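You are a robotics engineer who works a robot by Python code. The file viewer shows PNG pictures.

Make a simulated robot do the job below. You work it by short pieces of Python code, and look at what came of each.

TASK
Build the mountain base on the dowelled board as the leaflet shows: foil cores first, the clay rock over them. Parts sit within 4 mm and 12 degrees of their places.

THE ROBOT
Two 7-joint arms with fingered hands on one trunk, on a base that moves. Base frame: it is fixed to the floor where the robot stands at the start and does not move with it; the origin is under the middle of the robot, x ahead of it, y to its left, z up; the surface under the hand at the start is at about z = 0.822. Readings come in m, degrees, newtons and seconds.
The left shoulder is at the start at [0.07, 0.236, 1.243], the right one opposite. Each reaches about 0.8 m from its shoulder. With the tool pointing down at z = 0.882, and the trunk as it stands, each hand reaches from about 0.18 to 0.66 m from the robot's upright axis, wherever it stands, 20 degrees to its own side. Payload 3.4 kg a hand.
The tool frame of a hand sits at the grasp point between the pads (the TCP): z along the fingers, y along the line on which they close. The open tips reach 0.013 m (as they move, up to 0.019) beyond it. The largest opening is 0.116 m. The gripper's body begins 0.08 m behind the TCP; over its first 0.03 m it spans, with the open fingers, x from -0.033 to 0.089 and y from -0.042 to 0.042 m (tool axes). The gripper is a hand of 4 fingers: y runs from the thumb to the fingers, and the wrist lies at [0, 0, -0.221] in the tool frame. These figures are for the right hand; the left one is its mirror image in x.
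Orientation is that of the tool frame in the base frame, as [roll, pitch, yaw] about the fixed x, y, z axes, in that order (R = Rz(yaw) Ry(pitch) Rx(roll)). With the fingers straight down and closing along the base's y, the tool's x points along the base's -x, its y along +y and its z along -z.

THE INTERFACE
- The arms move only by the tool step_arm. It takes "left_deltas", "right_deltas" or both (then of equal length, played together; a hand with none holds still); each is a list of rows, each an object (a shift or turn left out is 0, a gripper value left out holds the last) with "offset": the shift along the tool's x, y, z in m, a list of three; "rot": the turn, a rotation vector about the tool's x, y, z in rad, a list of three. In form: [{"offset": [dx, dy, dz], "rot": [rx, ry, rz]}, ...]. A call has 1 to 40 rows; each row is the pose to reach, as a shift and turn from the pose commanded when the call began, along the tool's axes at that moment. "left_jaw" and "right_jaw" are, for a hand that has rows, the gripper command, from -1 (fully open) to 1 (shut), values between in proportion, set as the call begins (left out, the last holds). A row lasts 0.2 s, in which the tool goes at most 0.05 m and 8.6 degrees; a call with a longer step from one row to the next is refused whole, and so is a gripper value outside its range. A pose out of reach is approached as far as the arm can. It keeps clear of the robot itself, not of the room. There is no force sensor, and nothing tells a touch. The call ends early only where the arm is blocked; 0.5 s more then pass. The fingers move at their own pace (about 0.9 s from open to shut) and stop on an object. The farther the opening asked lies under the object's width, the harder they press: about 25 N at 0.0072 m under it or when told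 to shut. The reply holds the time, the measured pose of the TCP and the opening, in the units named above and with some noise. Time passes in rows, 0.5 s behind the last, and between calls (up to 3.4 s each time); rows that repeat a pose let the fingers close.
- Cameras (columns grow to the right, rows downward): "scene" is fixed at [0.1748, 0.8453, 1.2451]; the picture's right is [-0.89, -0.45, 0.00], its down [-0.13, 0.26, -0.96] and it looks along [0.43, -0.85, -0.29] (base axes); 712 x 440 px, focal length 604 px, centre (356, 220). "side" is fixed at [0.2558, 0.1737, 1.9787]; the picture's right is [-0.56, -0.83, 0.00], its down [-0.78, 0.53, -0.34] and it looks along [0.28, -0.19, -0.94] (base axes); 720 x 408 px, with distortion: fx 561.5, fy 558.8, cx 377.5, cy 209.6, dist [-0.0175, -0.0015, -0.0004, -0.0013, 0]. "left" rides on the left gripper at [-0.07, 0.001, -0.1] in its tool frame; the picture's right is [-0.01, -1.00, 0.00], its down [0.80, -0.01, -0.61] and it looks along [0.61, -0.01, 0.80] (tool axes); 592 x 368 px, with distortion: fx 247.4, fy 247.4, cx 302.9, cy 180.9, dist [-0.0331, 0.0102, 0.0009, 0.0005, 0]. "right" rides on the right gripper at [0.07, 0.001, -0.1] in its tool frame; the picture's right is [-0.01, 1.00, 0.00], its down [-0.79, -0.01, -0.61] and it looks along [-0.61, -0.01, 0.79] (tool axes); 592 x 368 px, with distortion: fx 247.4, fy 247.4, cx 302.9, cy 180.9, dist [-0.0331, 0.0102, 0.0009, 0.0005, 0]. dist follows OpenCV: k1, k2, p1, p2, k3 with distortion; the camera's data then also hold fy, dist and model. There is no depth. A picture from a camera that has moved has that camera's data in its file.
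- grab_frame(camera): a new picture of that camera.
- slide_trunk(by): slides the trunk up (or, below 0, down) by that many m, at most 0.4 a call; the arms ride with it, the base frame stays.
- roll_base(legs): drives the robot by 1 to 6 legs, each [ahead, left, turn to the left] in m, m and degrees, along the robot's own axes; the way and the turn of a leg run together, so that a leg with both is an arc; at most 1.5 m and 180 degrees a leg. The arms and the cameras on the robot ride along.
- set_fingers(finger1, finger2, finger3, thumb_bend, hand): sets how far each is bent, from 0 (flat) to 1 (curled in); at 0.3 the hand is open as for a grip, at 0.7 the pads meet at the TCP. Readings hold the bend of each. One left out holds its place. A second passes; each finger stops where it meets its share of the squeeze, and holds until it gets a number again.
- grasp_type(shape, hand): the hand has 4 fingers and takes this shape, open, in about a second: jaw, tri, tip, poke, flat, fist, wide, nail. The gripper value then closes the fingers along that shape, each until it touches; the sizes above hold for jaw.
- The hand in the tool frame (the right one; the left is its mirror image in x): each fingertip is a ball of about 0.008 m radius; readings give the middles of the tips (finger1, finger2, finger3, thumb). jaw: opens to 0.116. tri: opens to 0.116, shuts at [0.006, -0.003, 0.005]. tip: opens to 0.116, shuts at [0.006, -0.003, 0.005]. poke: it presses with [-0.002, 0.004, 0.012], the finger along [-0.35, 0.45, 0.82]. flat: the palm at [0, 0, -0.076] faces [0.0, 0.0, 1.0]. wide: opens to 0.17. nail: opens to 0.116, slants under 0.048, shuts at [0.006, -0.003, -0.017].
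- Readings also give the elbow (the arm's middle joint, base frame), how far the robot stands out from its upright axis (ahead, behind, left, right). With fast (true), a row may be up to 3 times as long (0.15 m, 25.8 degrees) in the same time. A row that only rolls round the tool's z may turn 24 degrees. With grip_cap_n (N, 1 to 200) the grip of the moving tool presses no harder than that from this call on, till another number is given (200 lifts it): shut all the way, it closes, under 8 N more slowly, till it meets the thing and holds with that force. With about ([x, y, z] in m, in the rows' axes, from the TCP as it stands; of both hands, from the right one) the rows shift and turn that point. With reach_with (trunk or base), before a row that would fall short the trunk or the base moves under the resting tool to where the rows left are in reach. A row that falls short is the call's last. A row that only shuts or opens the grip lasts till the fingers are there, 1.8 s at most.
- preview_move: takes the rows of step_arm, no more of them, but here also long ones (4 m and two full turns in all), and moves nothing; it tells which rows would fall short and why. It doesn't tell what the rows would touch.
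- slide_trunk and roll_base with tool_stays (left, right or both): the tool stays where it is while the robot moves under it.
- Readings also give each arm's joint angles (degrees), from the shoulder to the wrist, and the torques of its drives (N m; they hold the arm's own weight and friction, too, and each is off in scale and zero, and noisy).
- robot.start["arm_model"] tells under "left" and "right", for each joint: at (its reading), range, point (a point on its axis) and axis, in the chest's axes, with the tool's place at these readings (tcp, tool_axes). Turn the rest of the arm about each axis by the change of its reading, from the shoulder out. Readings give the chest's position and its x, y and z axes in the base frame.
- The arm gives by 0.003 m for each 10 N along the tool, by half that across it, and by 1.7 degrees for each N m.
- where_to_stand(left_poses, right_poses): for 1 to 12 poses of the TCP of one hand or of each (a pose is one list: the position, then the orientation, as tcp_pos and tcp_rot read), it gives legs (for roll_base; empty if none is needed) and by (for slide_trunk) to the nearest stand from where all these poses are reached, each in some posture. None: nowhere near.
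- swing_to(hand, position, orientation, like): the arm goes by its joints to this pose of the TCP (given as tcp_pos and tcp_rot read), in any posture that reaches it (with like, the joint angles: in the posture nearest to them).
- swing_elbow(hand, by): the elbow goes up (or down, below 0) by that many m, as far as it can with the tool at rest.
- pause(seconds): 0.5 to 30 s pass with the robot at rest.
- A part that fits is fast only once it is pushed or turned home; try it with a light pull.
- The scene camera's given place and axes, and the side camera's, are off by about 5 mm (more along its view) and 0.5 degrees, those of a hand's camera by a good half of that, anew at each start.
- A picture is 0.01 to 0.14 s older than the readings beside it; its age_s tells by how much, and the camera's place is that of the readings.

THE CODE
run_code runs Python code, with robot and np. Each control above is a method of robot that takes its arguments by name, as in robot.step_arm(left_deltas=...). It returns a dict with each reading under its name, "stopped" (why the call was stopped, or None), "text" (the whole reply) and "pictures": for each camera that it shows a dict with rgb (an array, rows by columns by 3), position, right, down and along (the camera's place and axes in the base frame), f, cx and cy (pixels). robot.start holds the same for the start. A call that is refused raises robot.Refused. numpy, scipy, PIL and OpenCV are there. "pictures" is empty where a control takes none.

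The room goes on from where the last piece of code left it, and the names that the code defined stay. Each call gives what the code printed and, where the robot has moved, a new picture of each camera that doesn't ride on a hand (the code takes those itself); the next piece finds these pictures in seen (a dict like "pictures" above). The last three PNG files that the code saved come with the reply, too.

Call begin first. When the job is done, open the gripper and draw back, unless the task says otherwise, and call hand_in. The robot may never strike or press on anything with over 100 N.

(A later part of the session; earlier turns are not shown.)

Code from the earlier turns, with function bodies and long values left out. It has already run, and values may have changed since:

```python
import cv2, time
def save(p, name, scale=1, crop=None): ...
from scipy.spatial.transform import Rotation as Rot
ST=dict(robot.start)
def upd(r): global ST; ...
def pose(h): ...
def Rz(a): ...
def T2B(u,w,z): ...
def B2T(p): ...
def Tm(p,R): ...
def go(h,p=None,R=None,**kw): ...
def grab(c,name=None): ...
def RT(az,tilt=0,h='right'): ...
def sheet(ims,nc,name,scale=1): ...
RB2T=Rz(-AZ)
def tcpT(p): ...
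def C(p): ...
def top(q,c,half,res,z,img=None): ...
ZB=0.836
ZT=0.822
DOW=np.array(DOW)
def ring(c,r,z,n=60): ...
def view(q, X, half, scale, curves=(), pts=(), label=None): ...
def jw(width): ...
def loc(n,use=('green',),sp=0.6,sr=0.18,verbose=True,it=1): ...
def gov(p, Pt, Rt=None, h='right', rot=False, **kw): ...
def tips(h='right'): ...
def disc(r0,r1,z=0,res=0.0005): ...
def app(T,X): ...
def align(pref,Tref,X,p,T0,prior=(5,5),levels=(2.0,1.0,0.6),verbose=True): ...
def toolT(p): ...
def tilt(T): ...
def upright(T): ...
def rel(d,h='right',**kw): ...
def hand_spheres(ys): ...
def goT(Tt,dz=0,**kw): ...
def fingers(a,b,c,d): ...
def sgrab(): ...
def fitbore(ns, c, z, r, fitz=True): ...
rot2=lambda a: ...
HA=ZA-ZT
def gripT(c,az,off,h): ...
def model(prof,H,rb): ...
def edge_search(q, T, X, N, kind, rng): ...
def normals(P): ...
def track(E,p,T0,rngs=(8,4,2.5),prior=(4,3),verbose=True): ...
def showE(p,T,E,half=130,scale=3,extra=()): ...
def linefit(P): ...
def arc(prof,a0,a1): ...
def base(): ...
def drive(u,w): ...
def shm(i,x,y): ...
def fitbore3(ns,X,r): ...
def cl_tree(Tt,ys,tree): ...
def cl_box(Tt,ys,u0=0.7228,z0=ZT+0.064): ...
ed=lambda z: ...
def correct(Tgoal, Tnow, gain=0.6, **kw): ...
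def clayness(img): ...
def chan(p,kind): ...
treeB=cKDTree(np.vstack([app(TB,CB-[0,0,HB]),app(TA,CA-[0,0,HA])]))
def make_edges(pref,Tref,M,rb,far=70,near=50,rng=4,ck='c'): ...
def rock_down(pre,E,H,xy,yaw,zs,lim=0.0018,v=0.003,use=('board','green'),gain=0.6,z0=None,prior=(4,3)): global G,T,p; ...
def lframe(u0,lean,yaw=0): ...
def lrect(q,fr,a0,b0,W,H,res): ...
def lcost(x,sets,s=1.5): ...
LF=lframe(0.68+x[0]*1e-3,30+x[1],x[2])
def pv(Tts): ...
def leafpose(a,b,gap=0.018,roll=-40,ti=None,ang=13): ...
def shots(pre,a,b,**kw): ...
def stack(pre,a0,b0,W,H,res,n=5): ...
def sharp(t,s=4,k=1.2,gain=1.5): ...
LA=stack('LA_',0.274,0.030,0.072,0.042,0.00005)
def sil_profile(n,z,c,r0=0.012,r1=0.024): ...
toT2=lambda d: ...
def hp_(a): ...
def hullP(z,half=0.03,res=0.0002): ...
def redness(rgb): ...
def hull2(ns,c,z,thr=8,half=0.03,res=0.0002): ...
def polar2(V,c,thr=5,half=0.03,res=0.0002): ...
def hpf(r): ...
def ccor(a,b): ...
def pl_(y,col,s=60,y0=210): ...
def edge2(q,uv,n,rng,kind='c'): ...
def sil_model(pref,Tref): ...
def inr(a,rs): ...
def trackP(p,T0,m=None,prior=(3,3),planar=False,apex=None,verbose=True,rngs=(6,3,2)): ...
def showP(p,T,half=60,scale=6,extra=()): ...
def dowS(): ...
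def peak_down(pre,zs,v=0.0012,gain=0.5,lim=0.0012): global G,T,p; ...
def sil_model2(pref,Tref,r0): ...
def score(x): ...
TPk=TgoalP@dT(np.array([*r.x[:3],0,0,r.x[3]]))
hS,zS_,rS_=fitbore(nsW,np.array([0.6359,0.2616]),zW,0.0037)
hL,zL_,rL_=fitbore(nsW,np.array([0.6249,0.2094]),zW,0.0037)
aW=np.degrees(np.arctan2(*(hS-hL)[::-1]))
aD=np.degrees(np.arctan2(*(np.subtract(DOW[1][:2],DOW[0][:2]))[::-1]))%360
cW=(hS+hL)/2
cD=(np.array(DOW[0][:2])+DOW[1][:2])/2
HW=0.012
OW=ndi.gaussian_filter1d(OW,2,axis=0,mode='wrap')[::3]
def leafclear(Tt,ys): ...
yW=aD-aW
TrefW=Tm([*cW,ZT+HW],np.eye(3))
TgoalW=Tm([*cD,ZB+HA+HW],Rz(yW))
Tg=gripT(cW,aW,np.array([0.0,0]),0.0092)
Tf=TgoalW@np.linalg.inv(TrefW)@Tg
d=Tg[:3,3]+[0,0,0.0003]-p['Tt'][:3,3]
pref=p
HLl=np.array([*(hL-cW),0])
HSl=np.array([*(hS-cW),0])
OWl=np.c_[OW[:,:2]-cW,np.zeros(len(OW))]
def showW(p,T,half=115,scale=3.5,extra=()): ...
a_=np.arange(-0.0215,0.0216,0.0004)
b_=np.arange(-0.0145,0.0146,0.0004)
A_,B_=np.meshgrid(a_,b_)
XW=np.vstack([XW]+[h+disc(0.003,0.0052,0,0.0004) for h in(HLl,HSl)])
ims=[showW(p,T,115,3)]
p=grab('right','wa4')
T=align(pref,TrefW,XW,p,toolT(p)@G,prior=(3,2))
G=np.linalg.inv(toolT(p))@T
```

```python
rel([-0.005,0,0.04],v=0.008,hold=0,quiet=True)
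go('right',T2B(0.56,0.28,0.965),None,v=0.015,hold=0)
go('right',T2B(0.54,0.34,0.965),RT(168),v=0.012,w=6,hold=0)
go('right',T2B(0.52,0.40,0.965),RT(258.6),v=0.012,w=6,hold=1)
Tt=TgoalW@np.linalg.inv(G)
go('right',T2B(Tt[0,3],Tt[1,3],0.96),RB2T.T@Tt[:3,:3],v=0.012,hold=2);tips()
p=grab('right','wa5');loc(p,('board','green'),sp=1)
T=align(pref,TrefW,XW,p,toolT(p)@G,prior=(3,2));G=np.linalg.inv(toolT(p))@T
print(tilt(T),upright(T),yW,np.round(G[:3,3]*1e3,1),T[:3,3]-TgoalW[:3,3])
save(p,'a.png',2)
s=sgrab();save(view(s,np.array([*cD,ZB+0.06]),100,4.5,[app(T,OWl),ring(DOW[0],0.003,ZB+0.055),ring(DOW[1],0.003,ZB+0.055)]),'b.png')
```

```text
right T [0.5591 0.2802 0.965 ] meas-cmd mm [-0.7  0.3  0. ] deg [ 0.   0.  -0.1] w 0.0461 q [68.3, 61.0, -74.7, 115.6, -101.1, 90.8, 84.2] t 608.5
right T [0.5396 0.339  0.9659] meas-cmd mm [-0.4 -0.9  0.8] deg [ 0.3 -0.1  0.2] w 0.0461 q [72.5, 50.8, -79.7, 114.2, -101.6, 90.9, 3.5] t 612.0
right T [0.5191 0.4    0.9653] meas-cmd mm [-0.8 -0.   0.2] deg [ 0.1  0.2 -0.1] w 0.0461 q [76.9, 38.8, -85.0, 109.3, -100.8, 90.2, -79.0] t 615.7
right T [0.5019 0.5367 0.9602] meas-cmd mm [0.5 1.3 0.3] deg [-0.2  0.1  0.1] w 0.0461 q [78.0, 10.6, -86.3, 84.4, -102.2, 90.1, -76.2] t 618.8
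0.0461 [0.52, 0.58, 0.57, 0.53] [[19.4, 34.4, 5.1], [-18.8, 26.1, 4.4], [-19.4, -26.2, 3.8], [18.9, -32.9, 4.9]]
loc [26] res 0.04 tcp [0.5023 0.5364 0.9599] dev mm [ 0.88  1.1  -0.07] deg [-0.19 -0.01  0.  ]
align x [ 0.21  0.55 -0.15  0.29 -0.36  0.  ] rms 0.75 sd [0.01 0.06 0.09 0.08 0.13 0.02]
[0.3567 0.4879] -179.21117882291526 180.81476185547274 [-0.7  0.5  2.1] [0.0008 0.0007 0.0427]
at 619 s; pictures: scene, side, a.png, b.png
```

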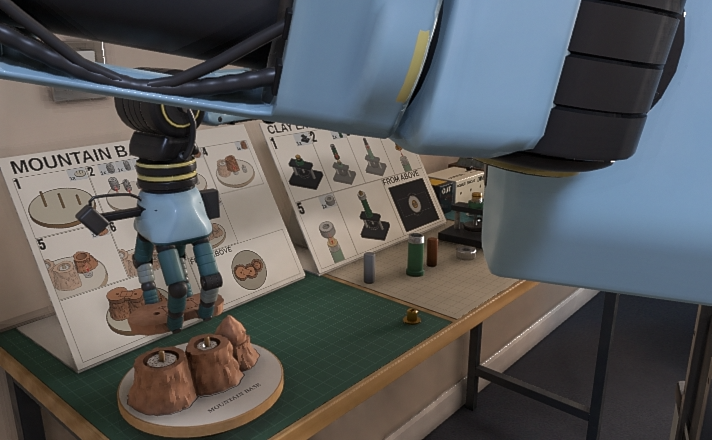

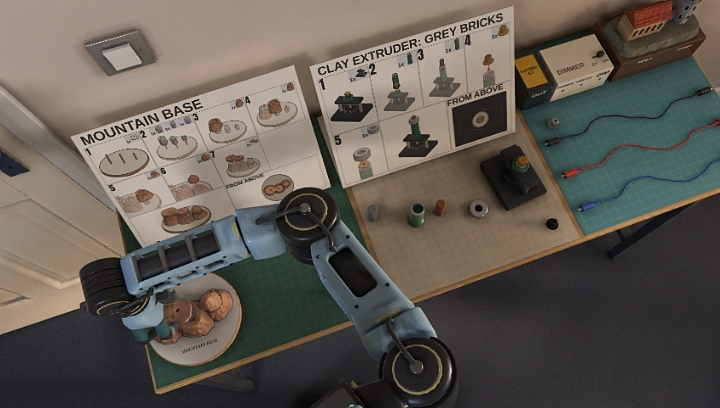

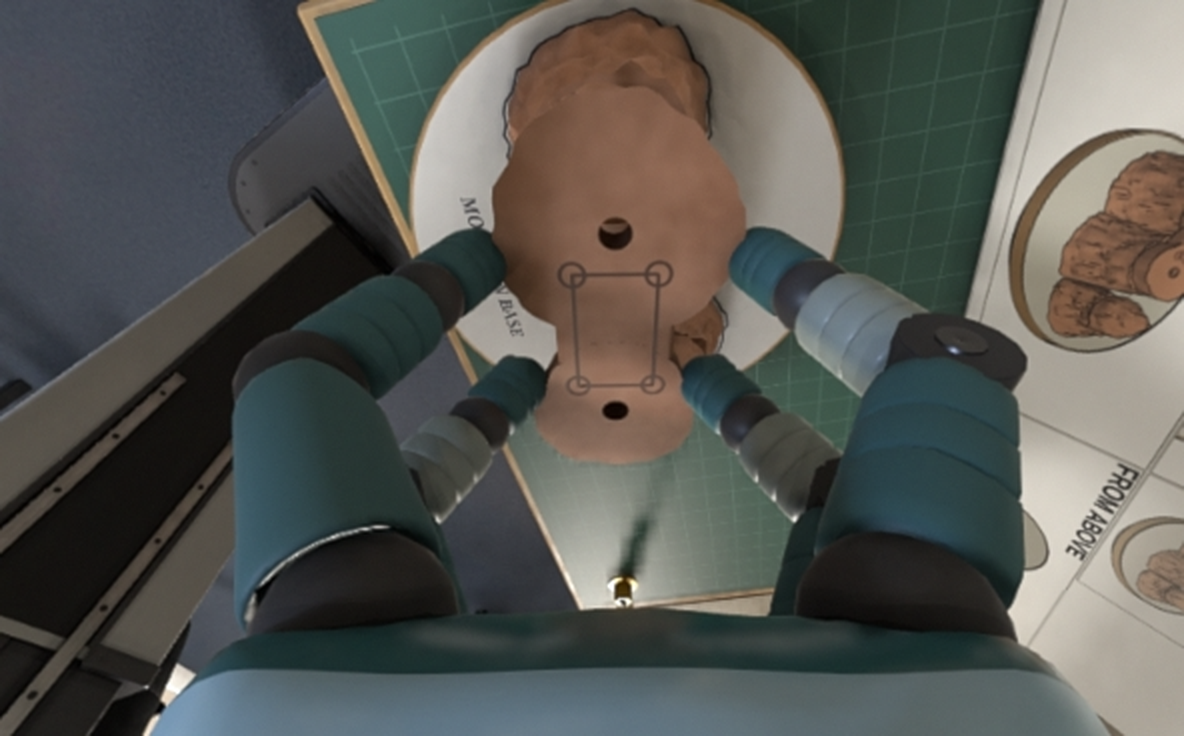

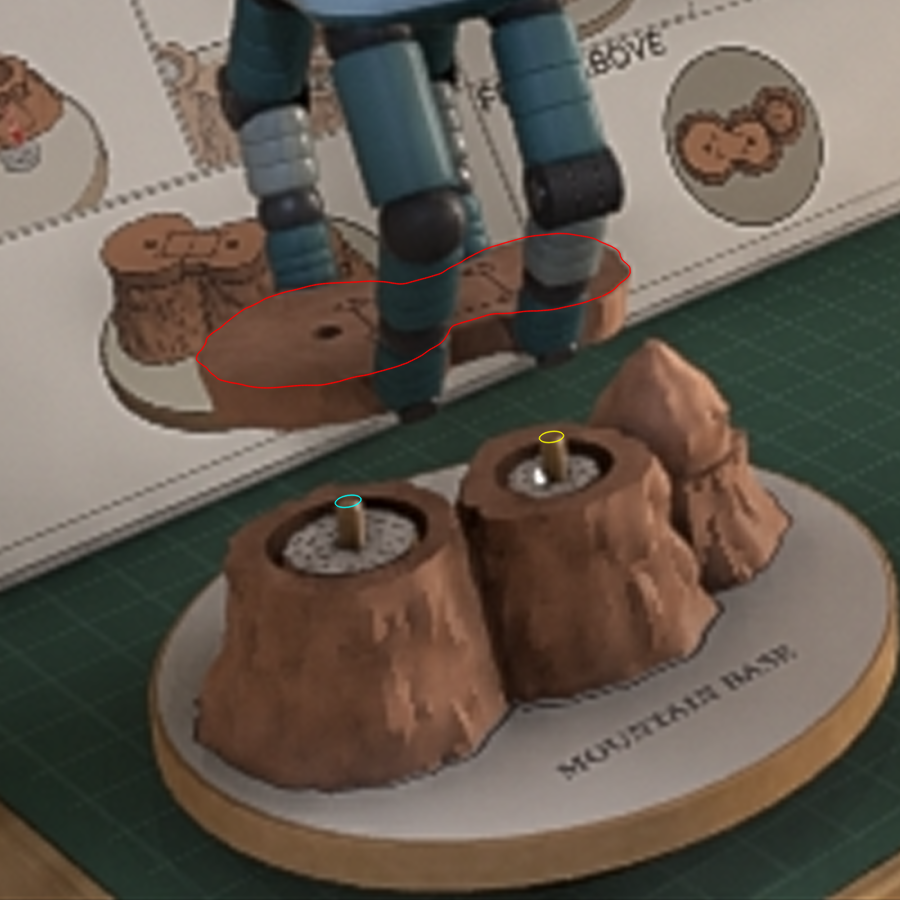

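```python
XW2=np.c_[A_.ravel(),B_.ravel(),np.zeros(A_.size)]@Rz(aW).T
def measW(name):
    global p,T,G
    p=grab('right',name);loc(p,('board','green'),sp=1,verbose=False)
    T=align(pref,TrefW,XW2,p,toolT(p)@G,prior=(2,0.6),levels=(1.0,0.7),verbose=False);G1=np.linalg.inv(toolT(p))@T
    sl=G1[:3,3]-G[:3,3];G=G1
    eL=app(T,HLl+[0,0,-HW])-[*DOW[0][:2],ZB+HA];eS=app(T,HSl+[0,0,-HW])-[*DOW[1][:2],ZB+HA]
    print(name,'L',np.round(eL*1e3,1),'S',np.round(eS*1e3,1),'slip',np.round(sl*1e3,1),'tilt',np.round(tilt(T),1),'dev',np.round((p['Tt'][:3,3]-tcpT(p)[:3,3])*1e3,1))
    return sl
def plate_down(pre,zs,v=0.002,gain=0.5,rot=False,lim=0.001):
    ims=[]
    for i,zb in enumerate(zs):
        Tgo=Tm(TgoalW[:3,3]+[0,0,zb],TgoalW[:3,:3])
        if rot: correct(Tgo,T,gain,v=v,hold=2,quiet=True)
        else:
            d=Tgo[:3,3]-T[:3,3];d[:2]=(cD-app(T,[0,0,-HW])[:2])*gain;rel(d,v=v,hold=2,quiet=True)
        sl=measW(f'{pre}{i}');ims.append(showW(p,T,100,2.3))
        if np.linalg.norm(sl)>lim or T[2,3]-Tgo[2,3]>0.0013: print('slip or blocked');break
    return ims
measW('wa5b')
ims=plate_down('wb',[0.025,0.016,0.013],v=0.005,rot=True)
sheet(ims,3,'a.png')
s=sgrab();save(view(s,np.array([*cD,ZB+0.055]),80,6,[app(T,OWl),app(T,ring(HLl,0.00375,0)),app(T,ring(HSl,0.00375,0))]),'b.png')
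```

```text
wa5b L [ 0.7  0.3 42.3] S [ 0.8  0.8 42.8] slip [-0.1  0.   0.2] tilt [0.4 0.5] dev [ 0.9  1.1 -0.1]
wb0 L [ 0.3 -0.1 25.5] S [ 0.3  0.4 25.6] slip [ 0.  -0.  -0.1] tilt [0.  0.1] dev [0.8 0.8 0.4]
wb1 L [-0.7 -0.4 16.1] S [-0.6  0.1 16. ] slip [-0.  -0.1  0. ] tilt [-0.1 -0.1] dev [0.  0.5 0.6]
wb2 L [-0.   0.1 12.7] S [ 0.1  0.6 12.4] slip [-0.   0.1 -0. ] tilt [-0.3 -0.3] dev [0.3 0.9 0.2]
at 622 s; pictures: scene, side, a.png, b.png
```

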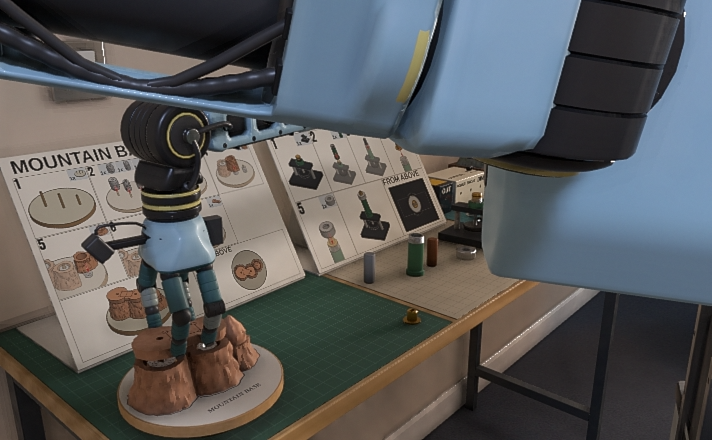

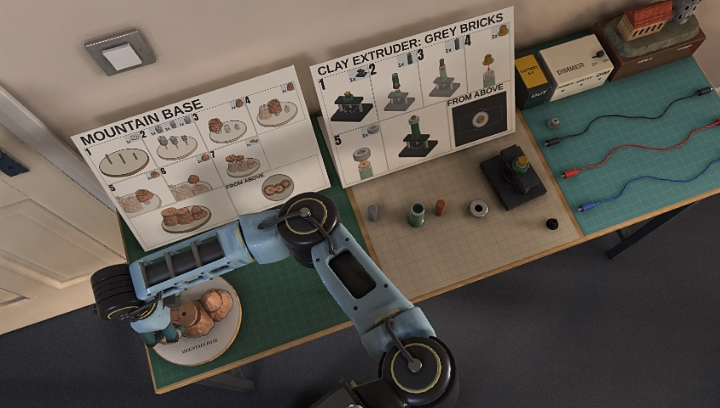

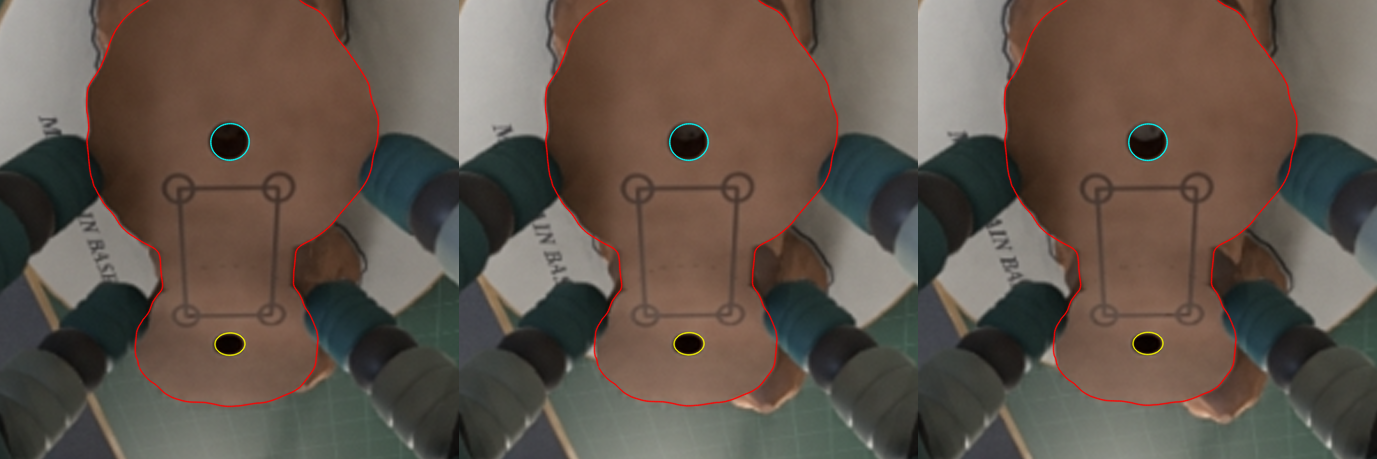

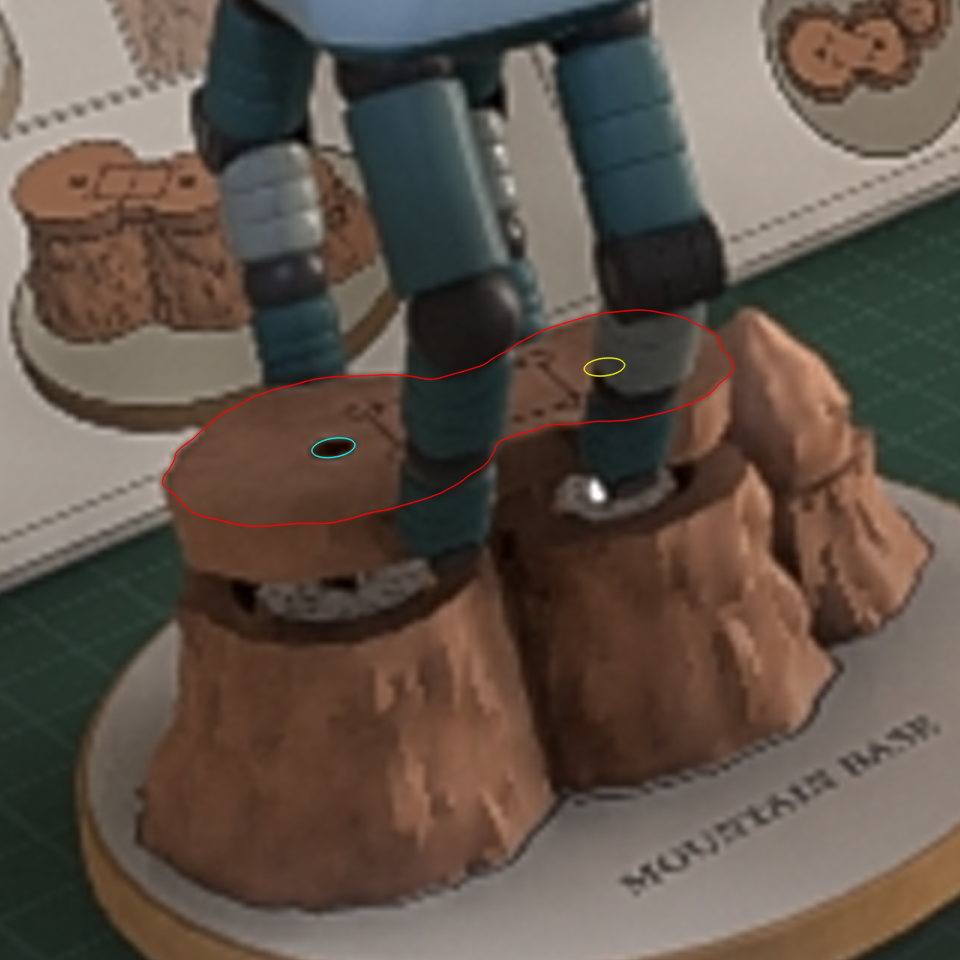

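```python
ims=plate_down('wc',[0.0108,0.009,0.007,0.0045],v=0.0012)
sheet(ims,4,'a.png');tips()
```

```text
wc0 L [ 0.6 -0.6 11.4] S [ 0.7 -0.1 10.9] slip [0. 0. 0.] tilt [-0.4 -0.4] dev [0.9 0.1 0.6]
wc1 L [-0.1 -0.   9. ] S [-0.   0.5  8.5] slip [ 0. -0. -0.] tilt [-0.5 -0.4] dev [0.4 0.5 0.4]
wc2 L [-0.2  0.   7.6] S [-0.2  0.5  7.2] slip [-0.  0.  0.] tilt [-0.5 -0.4] dev [0.3 0.6 0.8]
wc3 L [ 0.3 -0.3  4.8] S [0.4 0.2 4.6] slip [-0.   0.1 -0.1] tilt [-0.1 -0.2] dev [0.7 0.5 0.8]
0.0462 [0.52, 0.58, 0.58, 0.53] [[18.9, 34.3, 4.8], [-18.8, 26.1, 4.4], [-18.8, -26.2, 4.3], [18.7, -32.7, 4.5]]
at 628 s; pictures: scene, side, a.png
```

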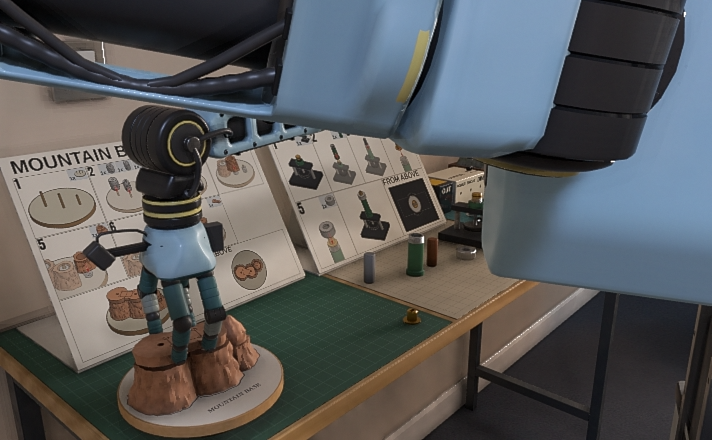

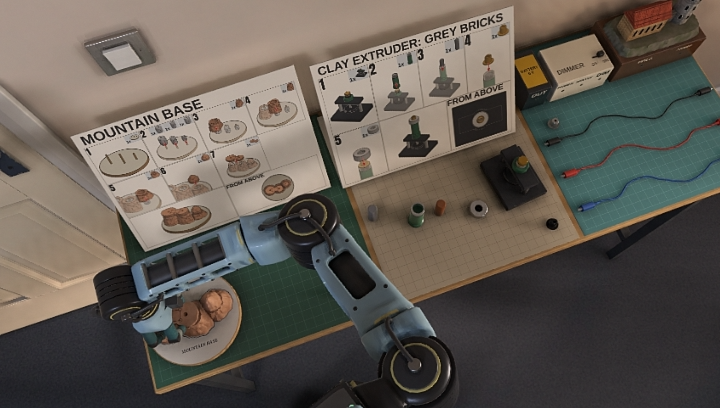

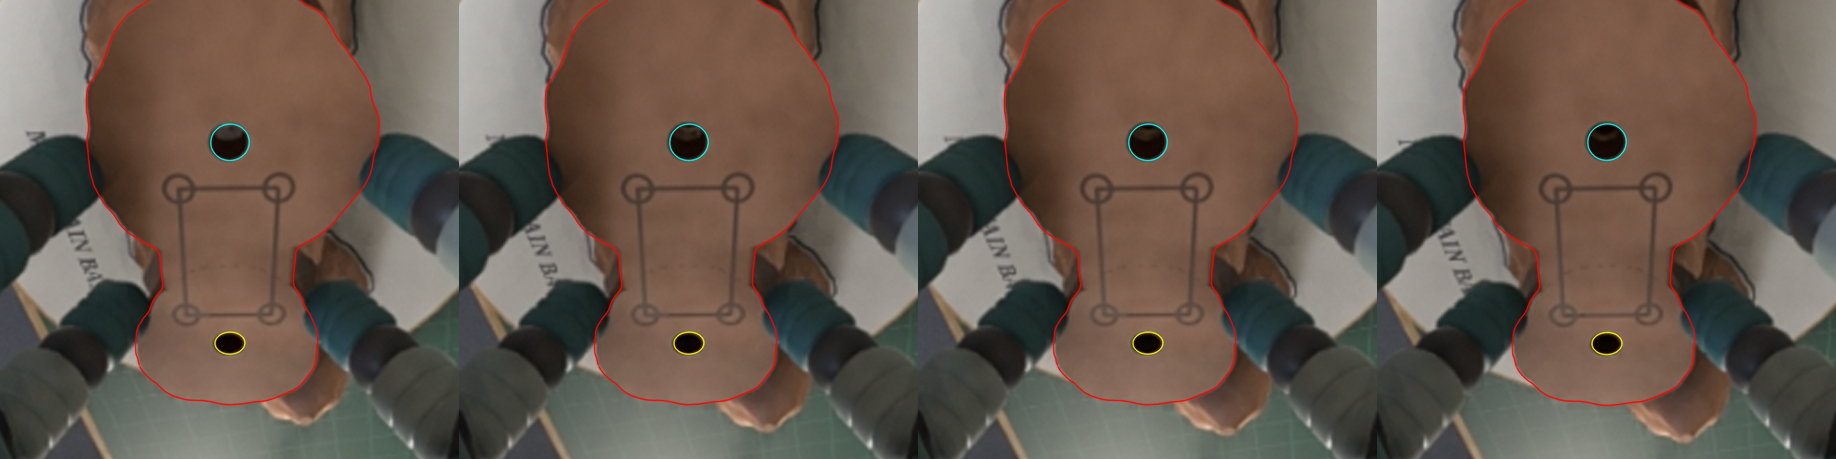

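```python
ims=plate_down('wd',[0.0022,0.0006,-0.0004],v=0.0012)
sheet(ims,3,'a.png');tips()
s=sgrab();save(view(s,np.array([*cD,ZB+0.045]),80,6,[app(TgoalW,OWl)]),'b.png')
```

```text
wd0 L [ 0.  -0.4  2.1] S [0.1 0.1 1.8] slip [ 0. -0. -0.] tilt [-0.1 -0.3] dev [0.6 0.3 0.5]
wd1 L [0.1 0.3 1.2] S [0.2 0.8 1. ] slip [-0.  0.  0.] tilt [-0.1 -0.2] dev [0.6 0.9 1. ]
wd2 L [-0.1  0.2 -0.4] S [-0.1  0.7 -0.3] slip [-0.   0.  -0.1] tilt [0.2 0.1] dev [0.5 1.1 0.8]
0.0462 [0.52, 0.58, 0.58, 0.53] [[18.9, 34.3, 4.8], [-18.8, 26.1, 4.4], [-18.8, -26.2, 4.3], [18.7, -32.7, 4.5]]
at 633 s; pictures: scene, side, a.png, b.png
```

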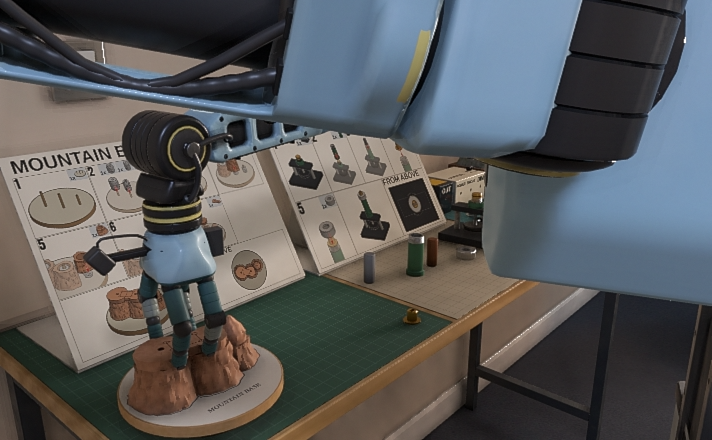

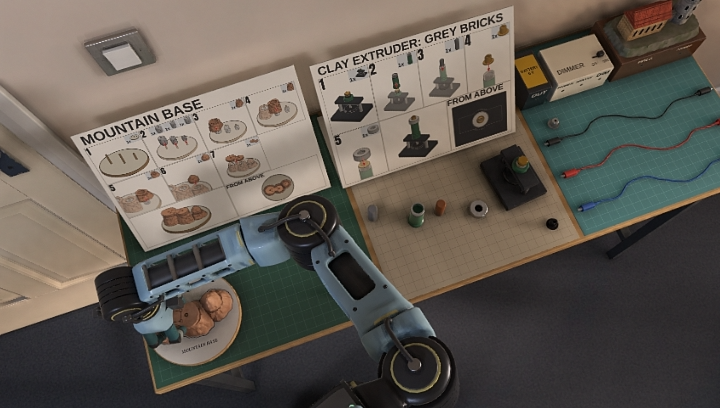

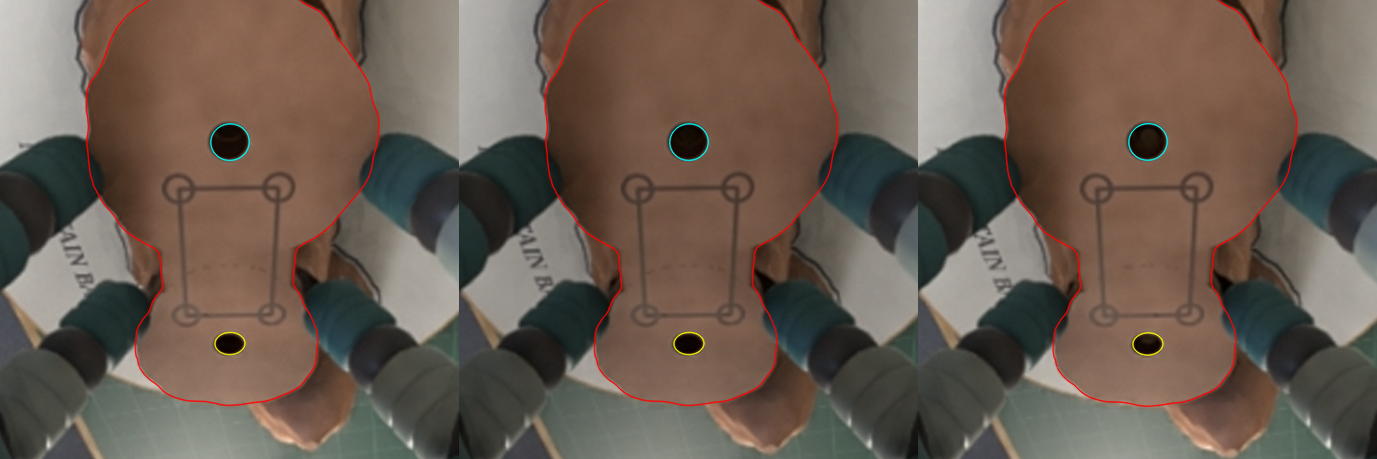

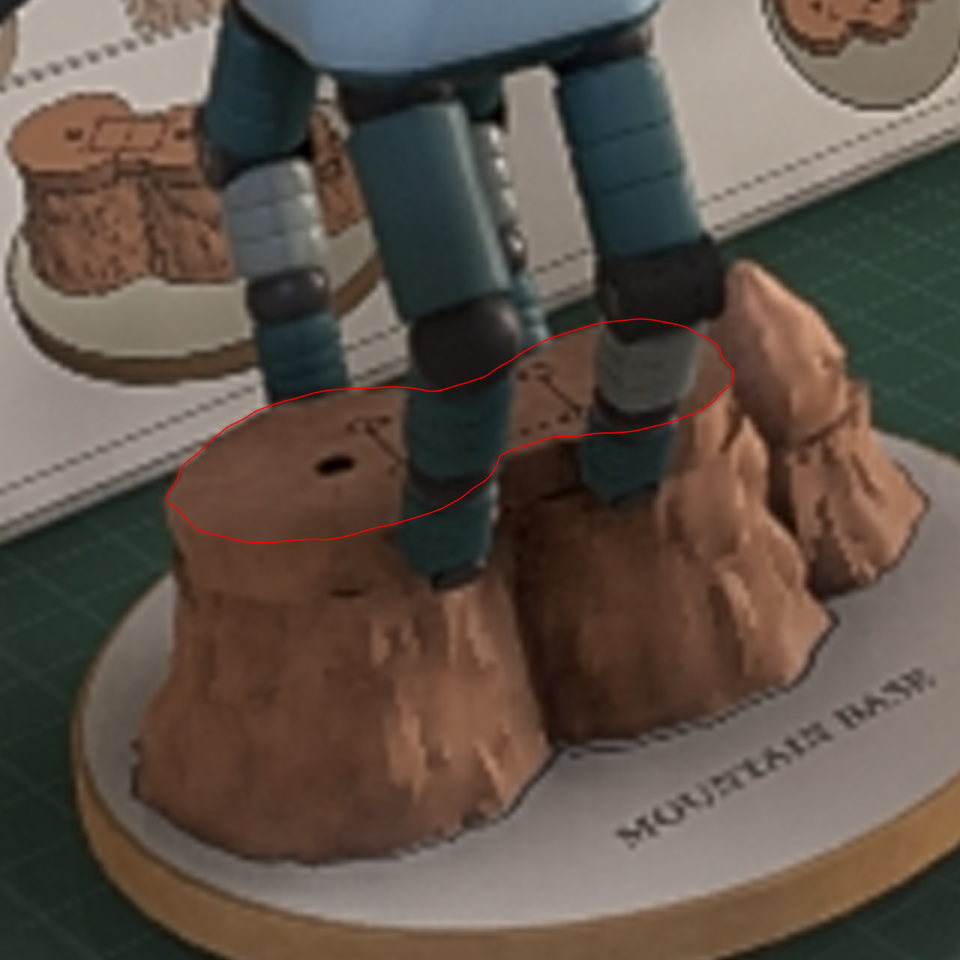

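```python
go('right',None,None,jaw=jw(0.08),hold=7);tips()
measW('we0')
rel([0,0,0.045],v=0.006,hold=1)
ims=[]
for i,(az,z) in enumerate([(259,0.965),(180,0.965),(90,0.965),(5,0.965)]):
    go('right',T2B(0.505,0.515,z),RT(az),w=8,hold=2,jaw=-1,quiet=True)
    q=grab('right',f'f{i}');loc(q,('board','green'),sp=1);ims.append(cv2.resize(q['rgb'],None,fx=1.5,fy=1.5,interpolation=cv2.INTER_CUBIC))
sheet(ims,2,'a.png')
```

```text
right T [0.501  0.5365 0.9164] meas-cmd mm [0.2 1.2 0.4] deg [-0.  -0.1  0.1] w 0.0807 q [74.4, 10.3, -89.5, 82.6, -105.6, 85.4, -76.7] t 635.5
0.0807 [0.42, 0.42, 0.42, 0.42] [[18.4, 48.8, 5.8], [-18.8, 47.7, 5.5], [-18.6, -47.9, 4.7], [18.5, -48.4, 5.1]]
we0 L [ 0.3  0.  -0.4] S [ 0.4  0.5 -0.2] slip [-0.   0.2 -0.5] tilt [0.2 0.1] dev [0.8 0.8 0.3]
right T [0.5015 0.5363 0.962 ] meas-cmd mm [0.7 0.8 0.9] deg [-0.  -0.1  0.1] w 0.0807 q [78.3, 11.2, -86.5, 85.6, -102.2, 89.8, -75.5] t 638.2
loc [7, 45] res 0.05 tcp [0.5055 0.5144 0.9645] dev mm [ 0.47 -0.55 -0.46] deg [-0.05 -0.13 -0.18]
loc [46] res 0.06 tcp [0.5055 0.5148 0.9645] dev mm [ 0.46 -0.25 -0.42] deg [0.17 0.11 0.02]
loc [7, 21] res 0.05 tcp [0.5049 0.5145 0.9652] dev mm [-0.11 -0.52  0.18] deg [ 0.06 -0.11  0.06]
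loc [71] res 0.07 tcp [0.5055 0.5147 0.9653] dev mm [ 0.46 -0.31  0.27] deg [0.01 0.12 0.01]
at 648 s; pictures: scene, side, a.png
```

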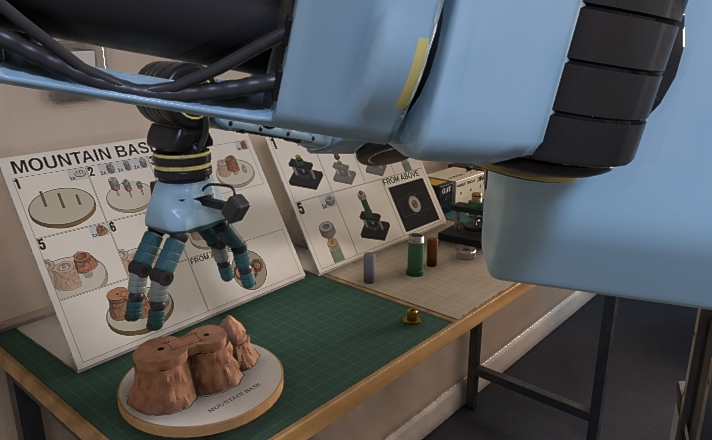

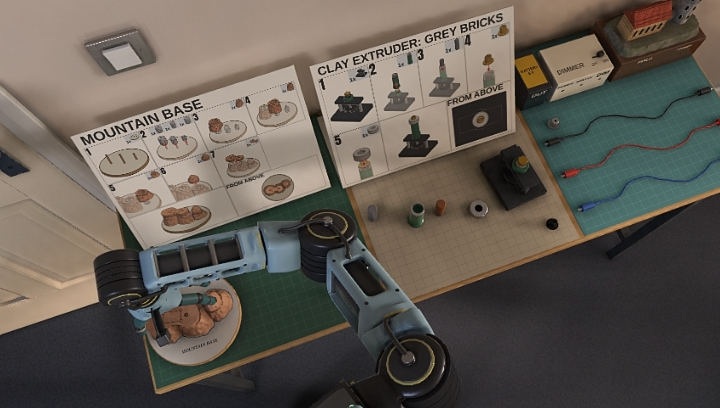

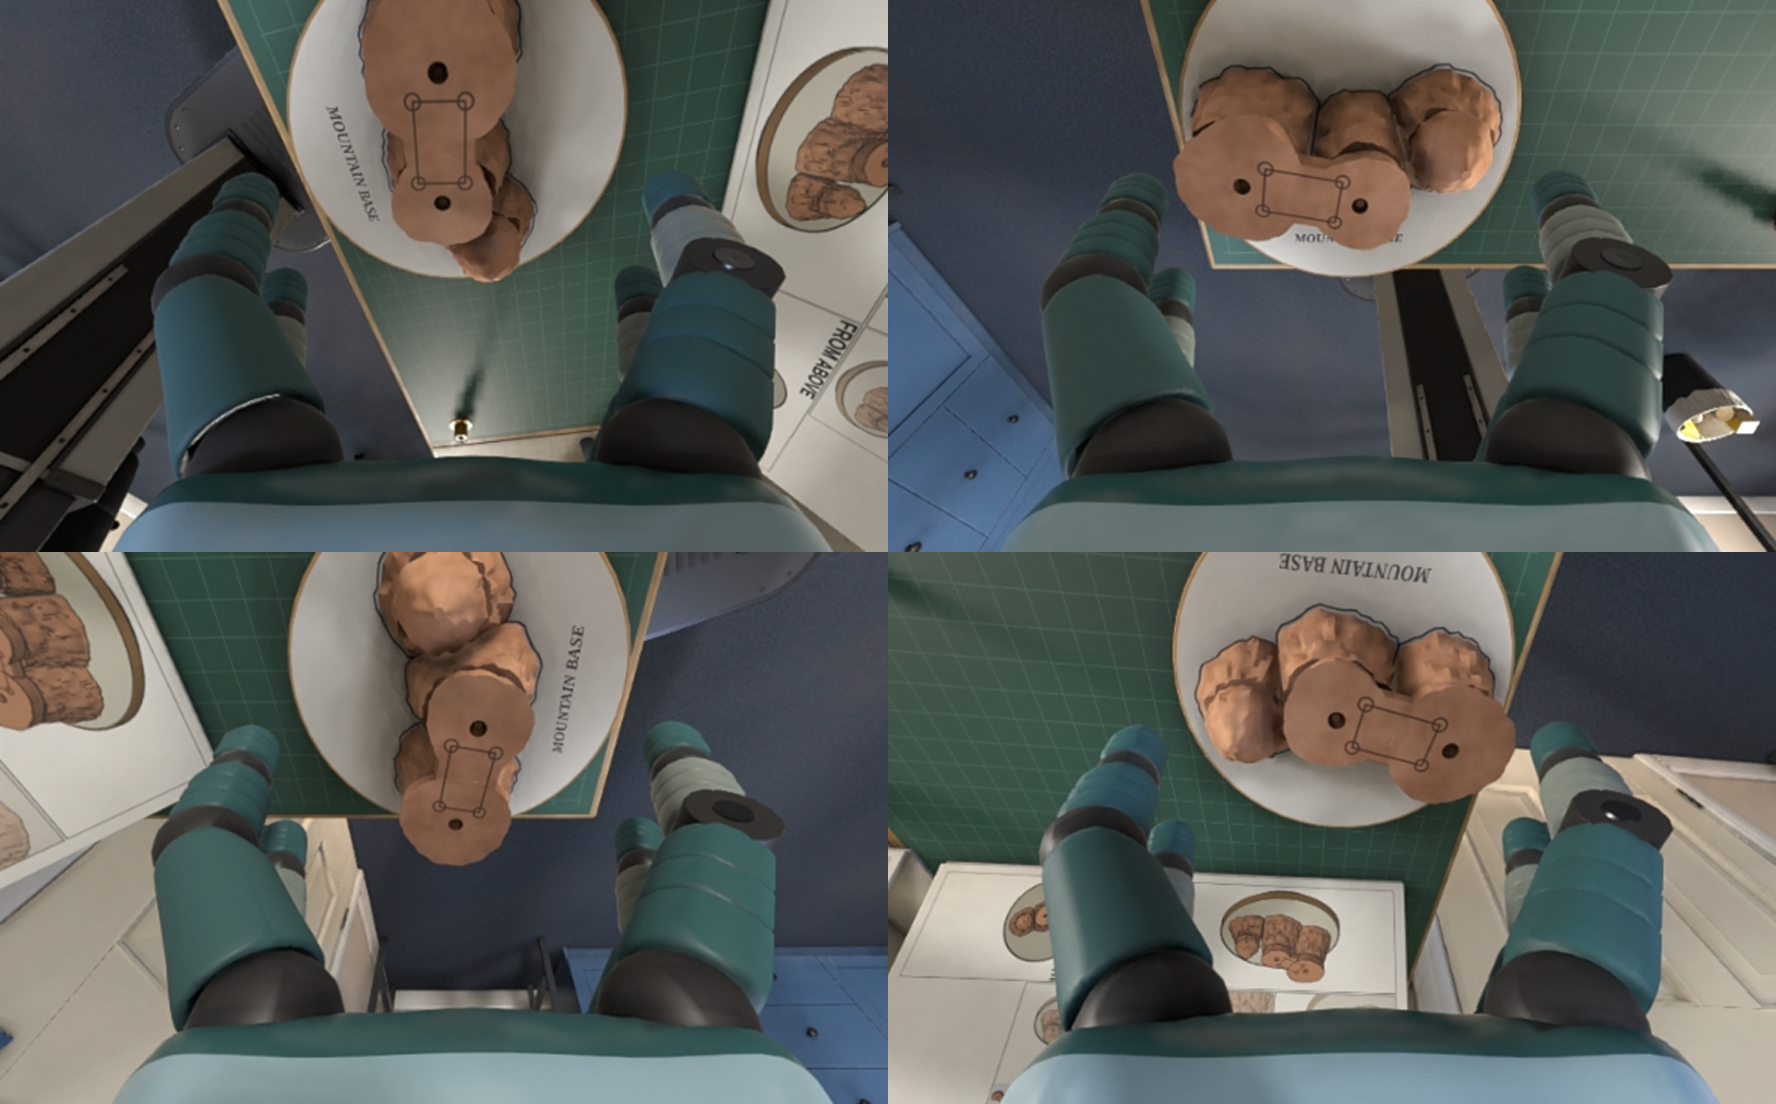

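```python
nf=[f'f{i}' for i in range(4)]
for k in(0,1):
    c_,z_,r_=fitbore(nf,np.array(DOW[k][:2]),ZB+HA+HW,0.00375);print(' off mm',np.round((c_-DOW[k][:2])*1e3,2),'height over board mm',round((z_-ZB)*1e3,1))
go('right',T2B(0.505+0.065,0.515,1.06),RT(5),v=0.02,hold=2)
q=grab('right','f4');loc(q,('board','green'),sp=1)
t_=np.clip(top(C(q),np.array([0.503,0.515]),0.105,0.00025,ZB+0.04),0,255).astype(np.uint8)
L_=cv2.resize(np.clip(LA*1.25,0,255).astype(np.uint8),None,fx=0.556,fy=0.556,interpolation=cv2.INTER_AREA)
Lp=np.zeros((t_.shape[0],L_.shape[1],3),np.uint8);Lp[190:190+L_.shape[0]]=L_
save(np.hstack([t_,Lp]),'a.png')
ims=[view(C(n),app(TPk,[0,0,-0.016]),50,4,curves=[app(TPk,ring([0,0],0.0017,0))]) for n in nf];sheet(ims,4,'b.png')
go('right',T2B(0.50,0.30,1.08),RT(60),v=0.025,w=8,hold=1,jaw=-1)
go('right',T2B(0.45,0.15,1.08),None,v=0.025,hold=2);tips()
```

```text
bore [0.507  0.5615] h 0.09203232786664184 r 0.0034829096701297466
 off mm [-0.1   0.37] height over board mm 57.8
bore [0.4969 0.5091] h 0.09199701064305055 r 0.0036795501708984375
 off mm [0.08 0.39] height over board mm 57.8
right T [0.5703 0.5128 1.0591] meas-cmd mm [ 0.2 -2.  -0.8] deg [-0.   0.2  0.1] w 0.1148 q [77.9, 9.9, -64.9, 75.3, -108.1, 108.4, 163.9] t 649.2
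loc: no points
right T [0.5003 0.2981 1.078 ] meas-cmd mm [ 0.3 -1.6 -1.7] deg [-0.1 -0.1 -0.1] w 0.1148 q [81.2, 59.8, -69.1, 127.0, -85.7, 103.2, 116.1] t 652.4
right T [0.4503 0.1493 1.0792] meas-cmd mm [ 0.1 -0.5 -0.5] deg [ 0.2  0.4 -0. ] w 0.1148 q [77.9, 102.6, -64.3, 143.9, -76.6, 95.8, 91.9] t 654.9
0.1148 [0.3, 0.3, 0.3, 0.31] [[19.2, 66.1, 5.8], [-19.4, 65.5, 4.9], [-18.8, -66.2, 4.8], [19.3, -66.9, 4.0]]
at 655 s; pictures: scene, side, a.png, b.png
```

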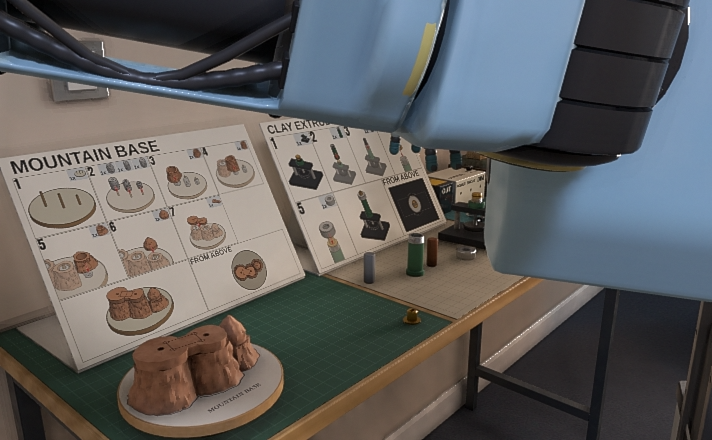

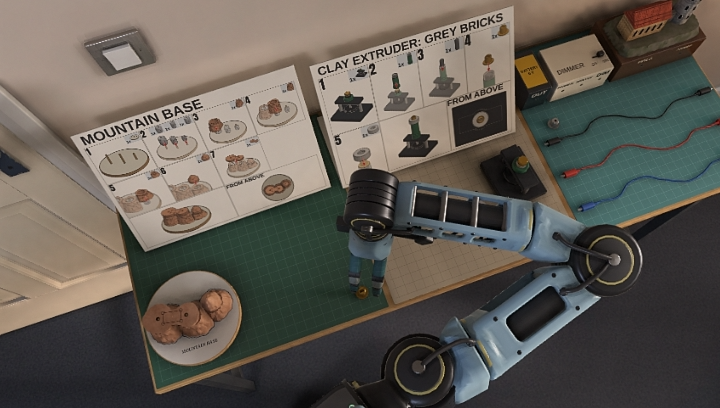

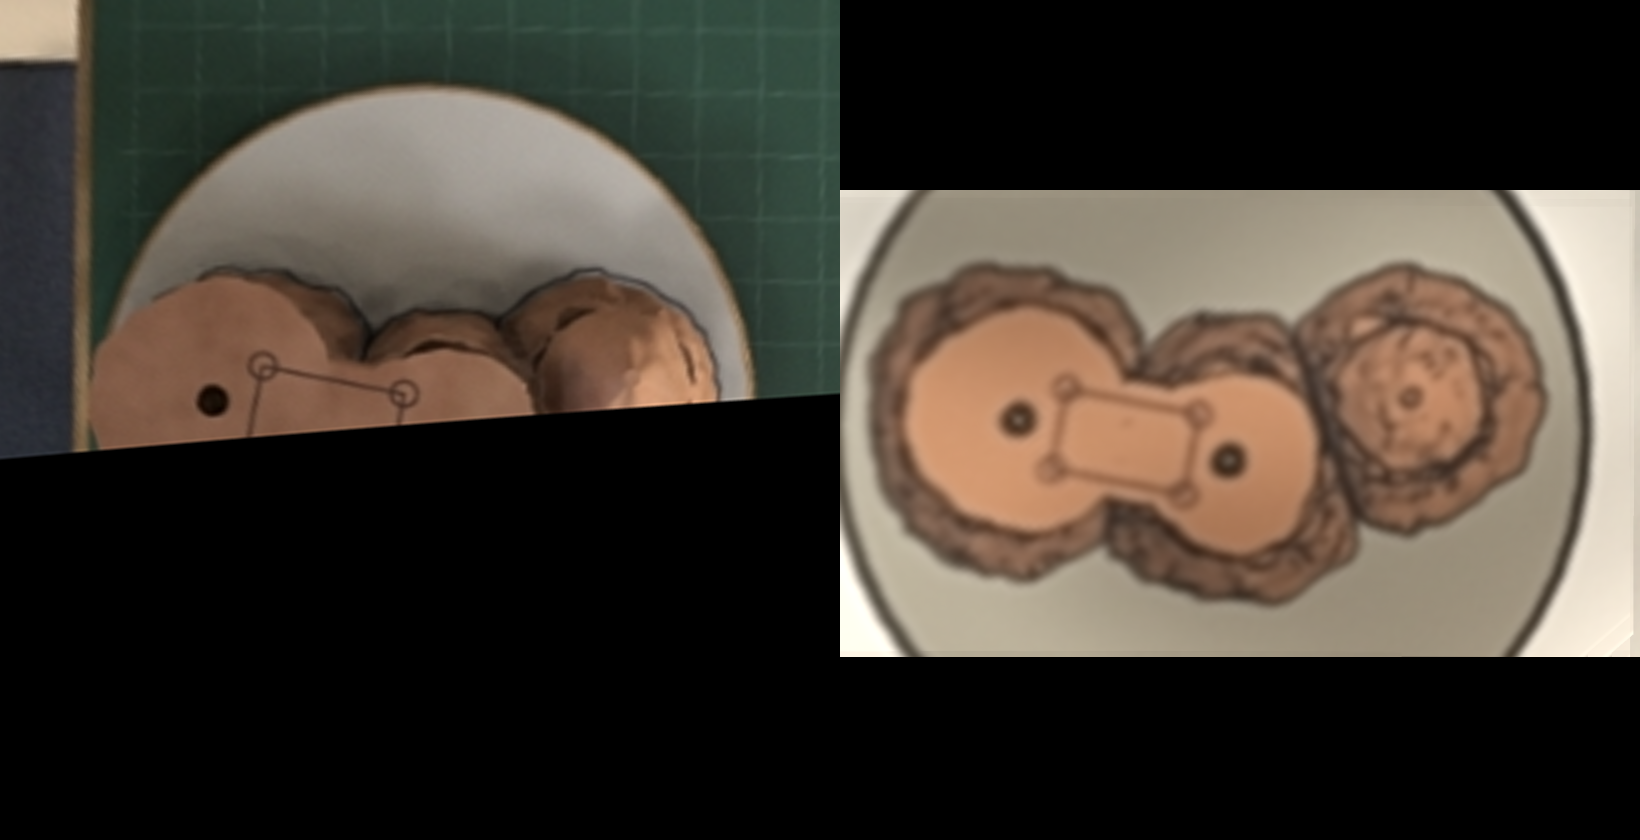

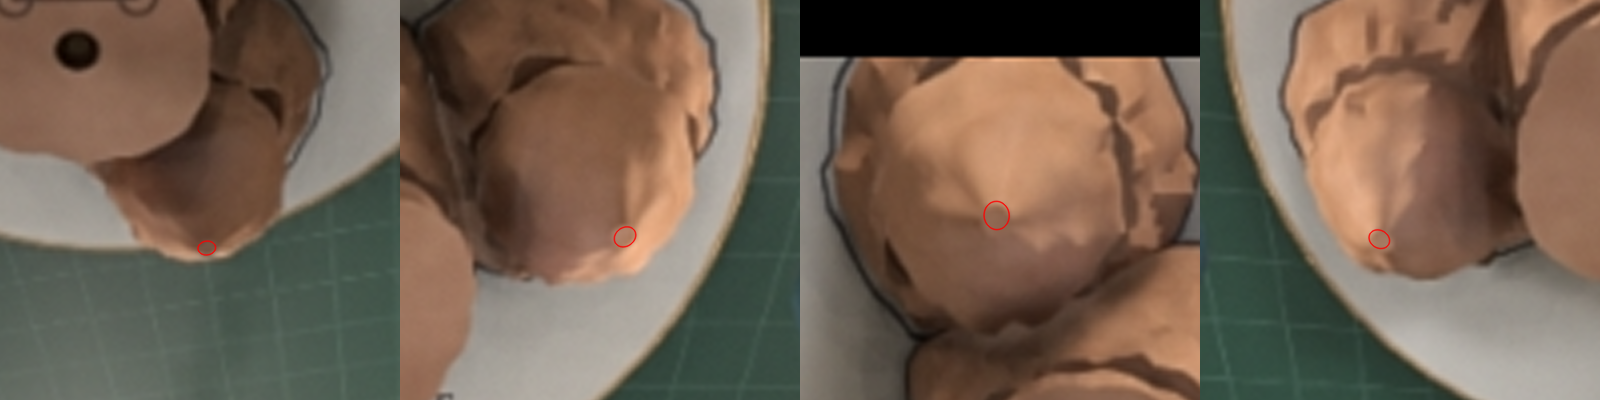

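```python
upd(robot.pause(seconds=3))
a=robot.start['pictures'];s1=grab('scene')['rgb'];s2=grab('side')['rgb']
save(np.vstack([a['scene']['rgb'],s1]),'a.png',1.5);save(np.vstack([a['side']['rgb'],s2]),'b.png',1.5)
print(B2T(*pose('left')[0]) if False else pose('left')[0],pose('right')[0],ST['left_width'],ST['right_width'])
```

```text
[0.7702 0.6287 1.2183] [0.4736 0.0312 1.0796] 0.1158 0.1148
at 658 s; pictures: scene, side, a.png, b.png
```

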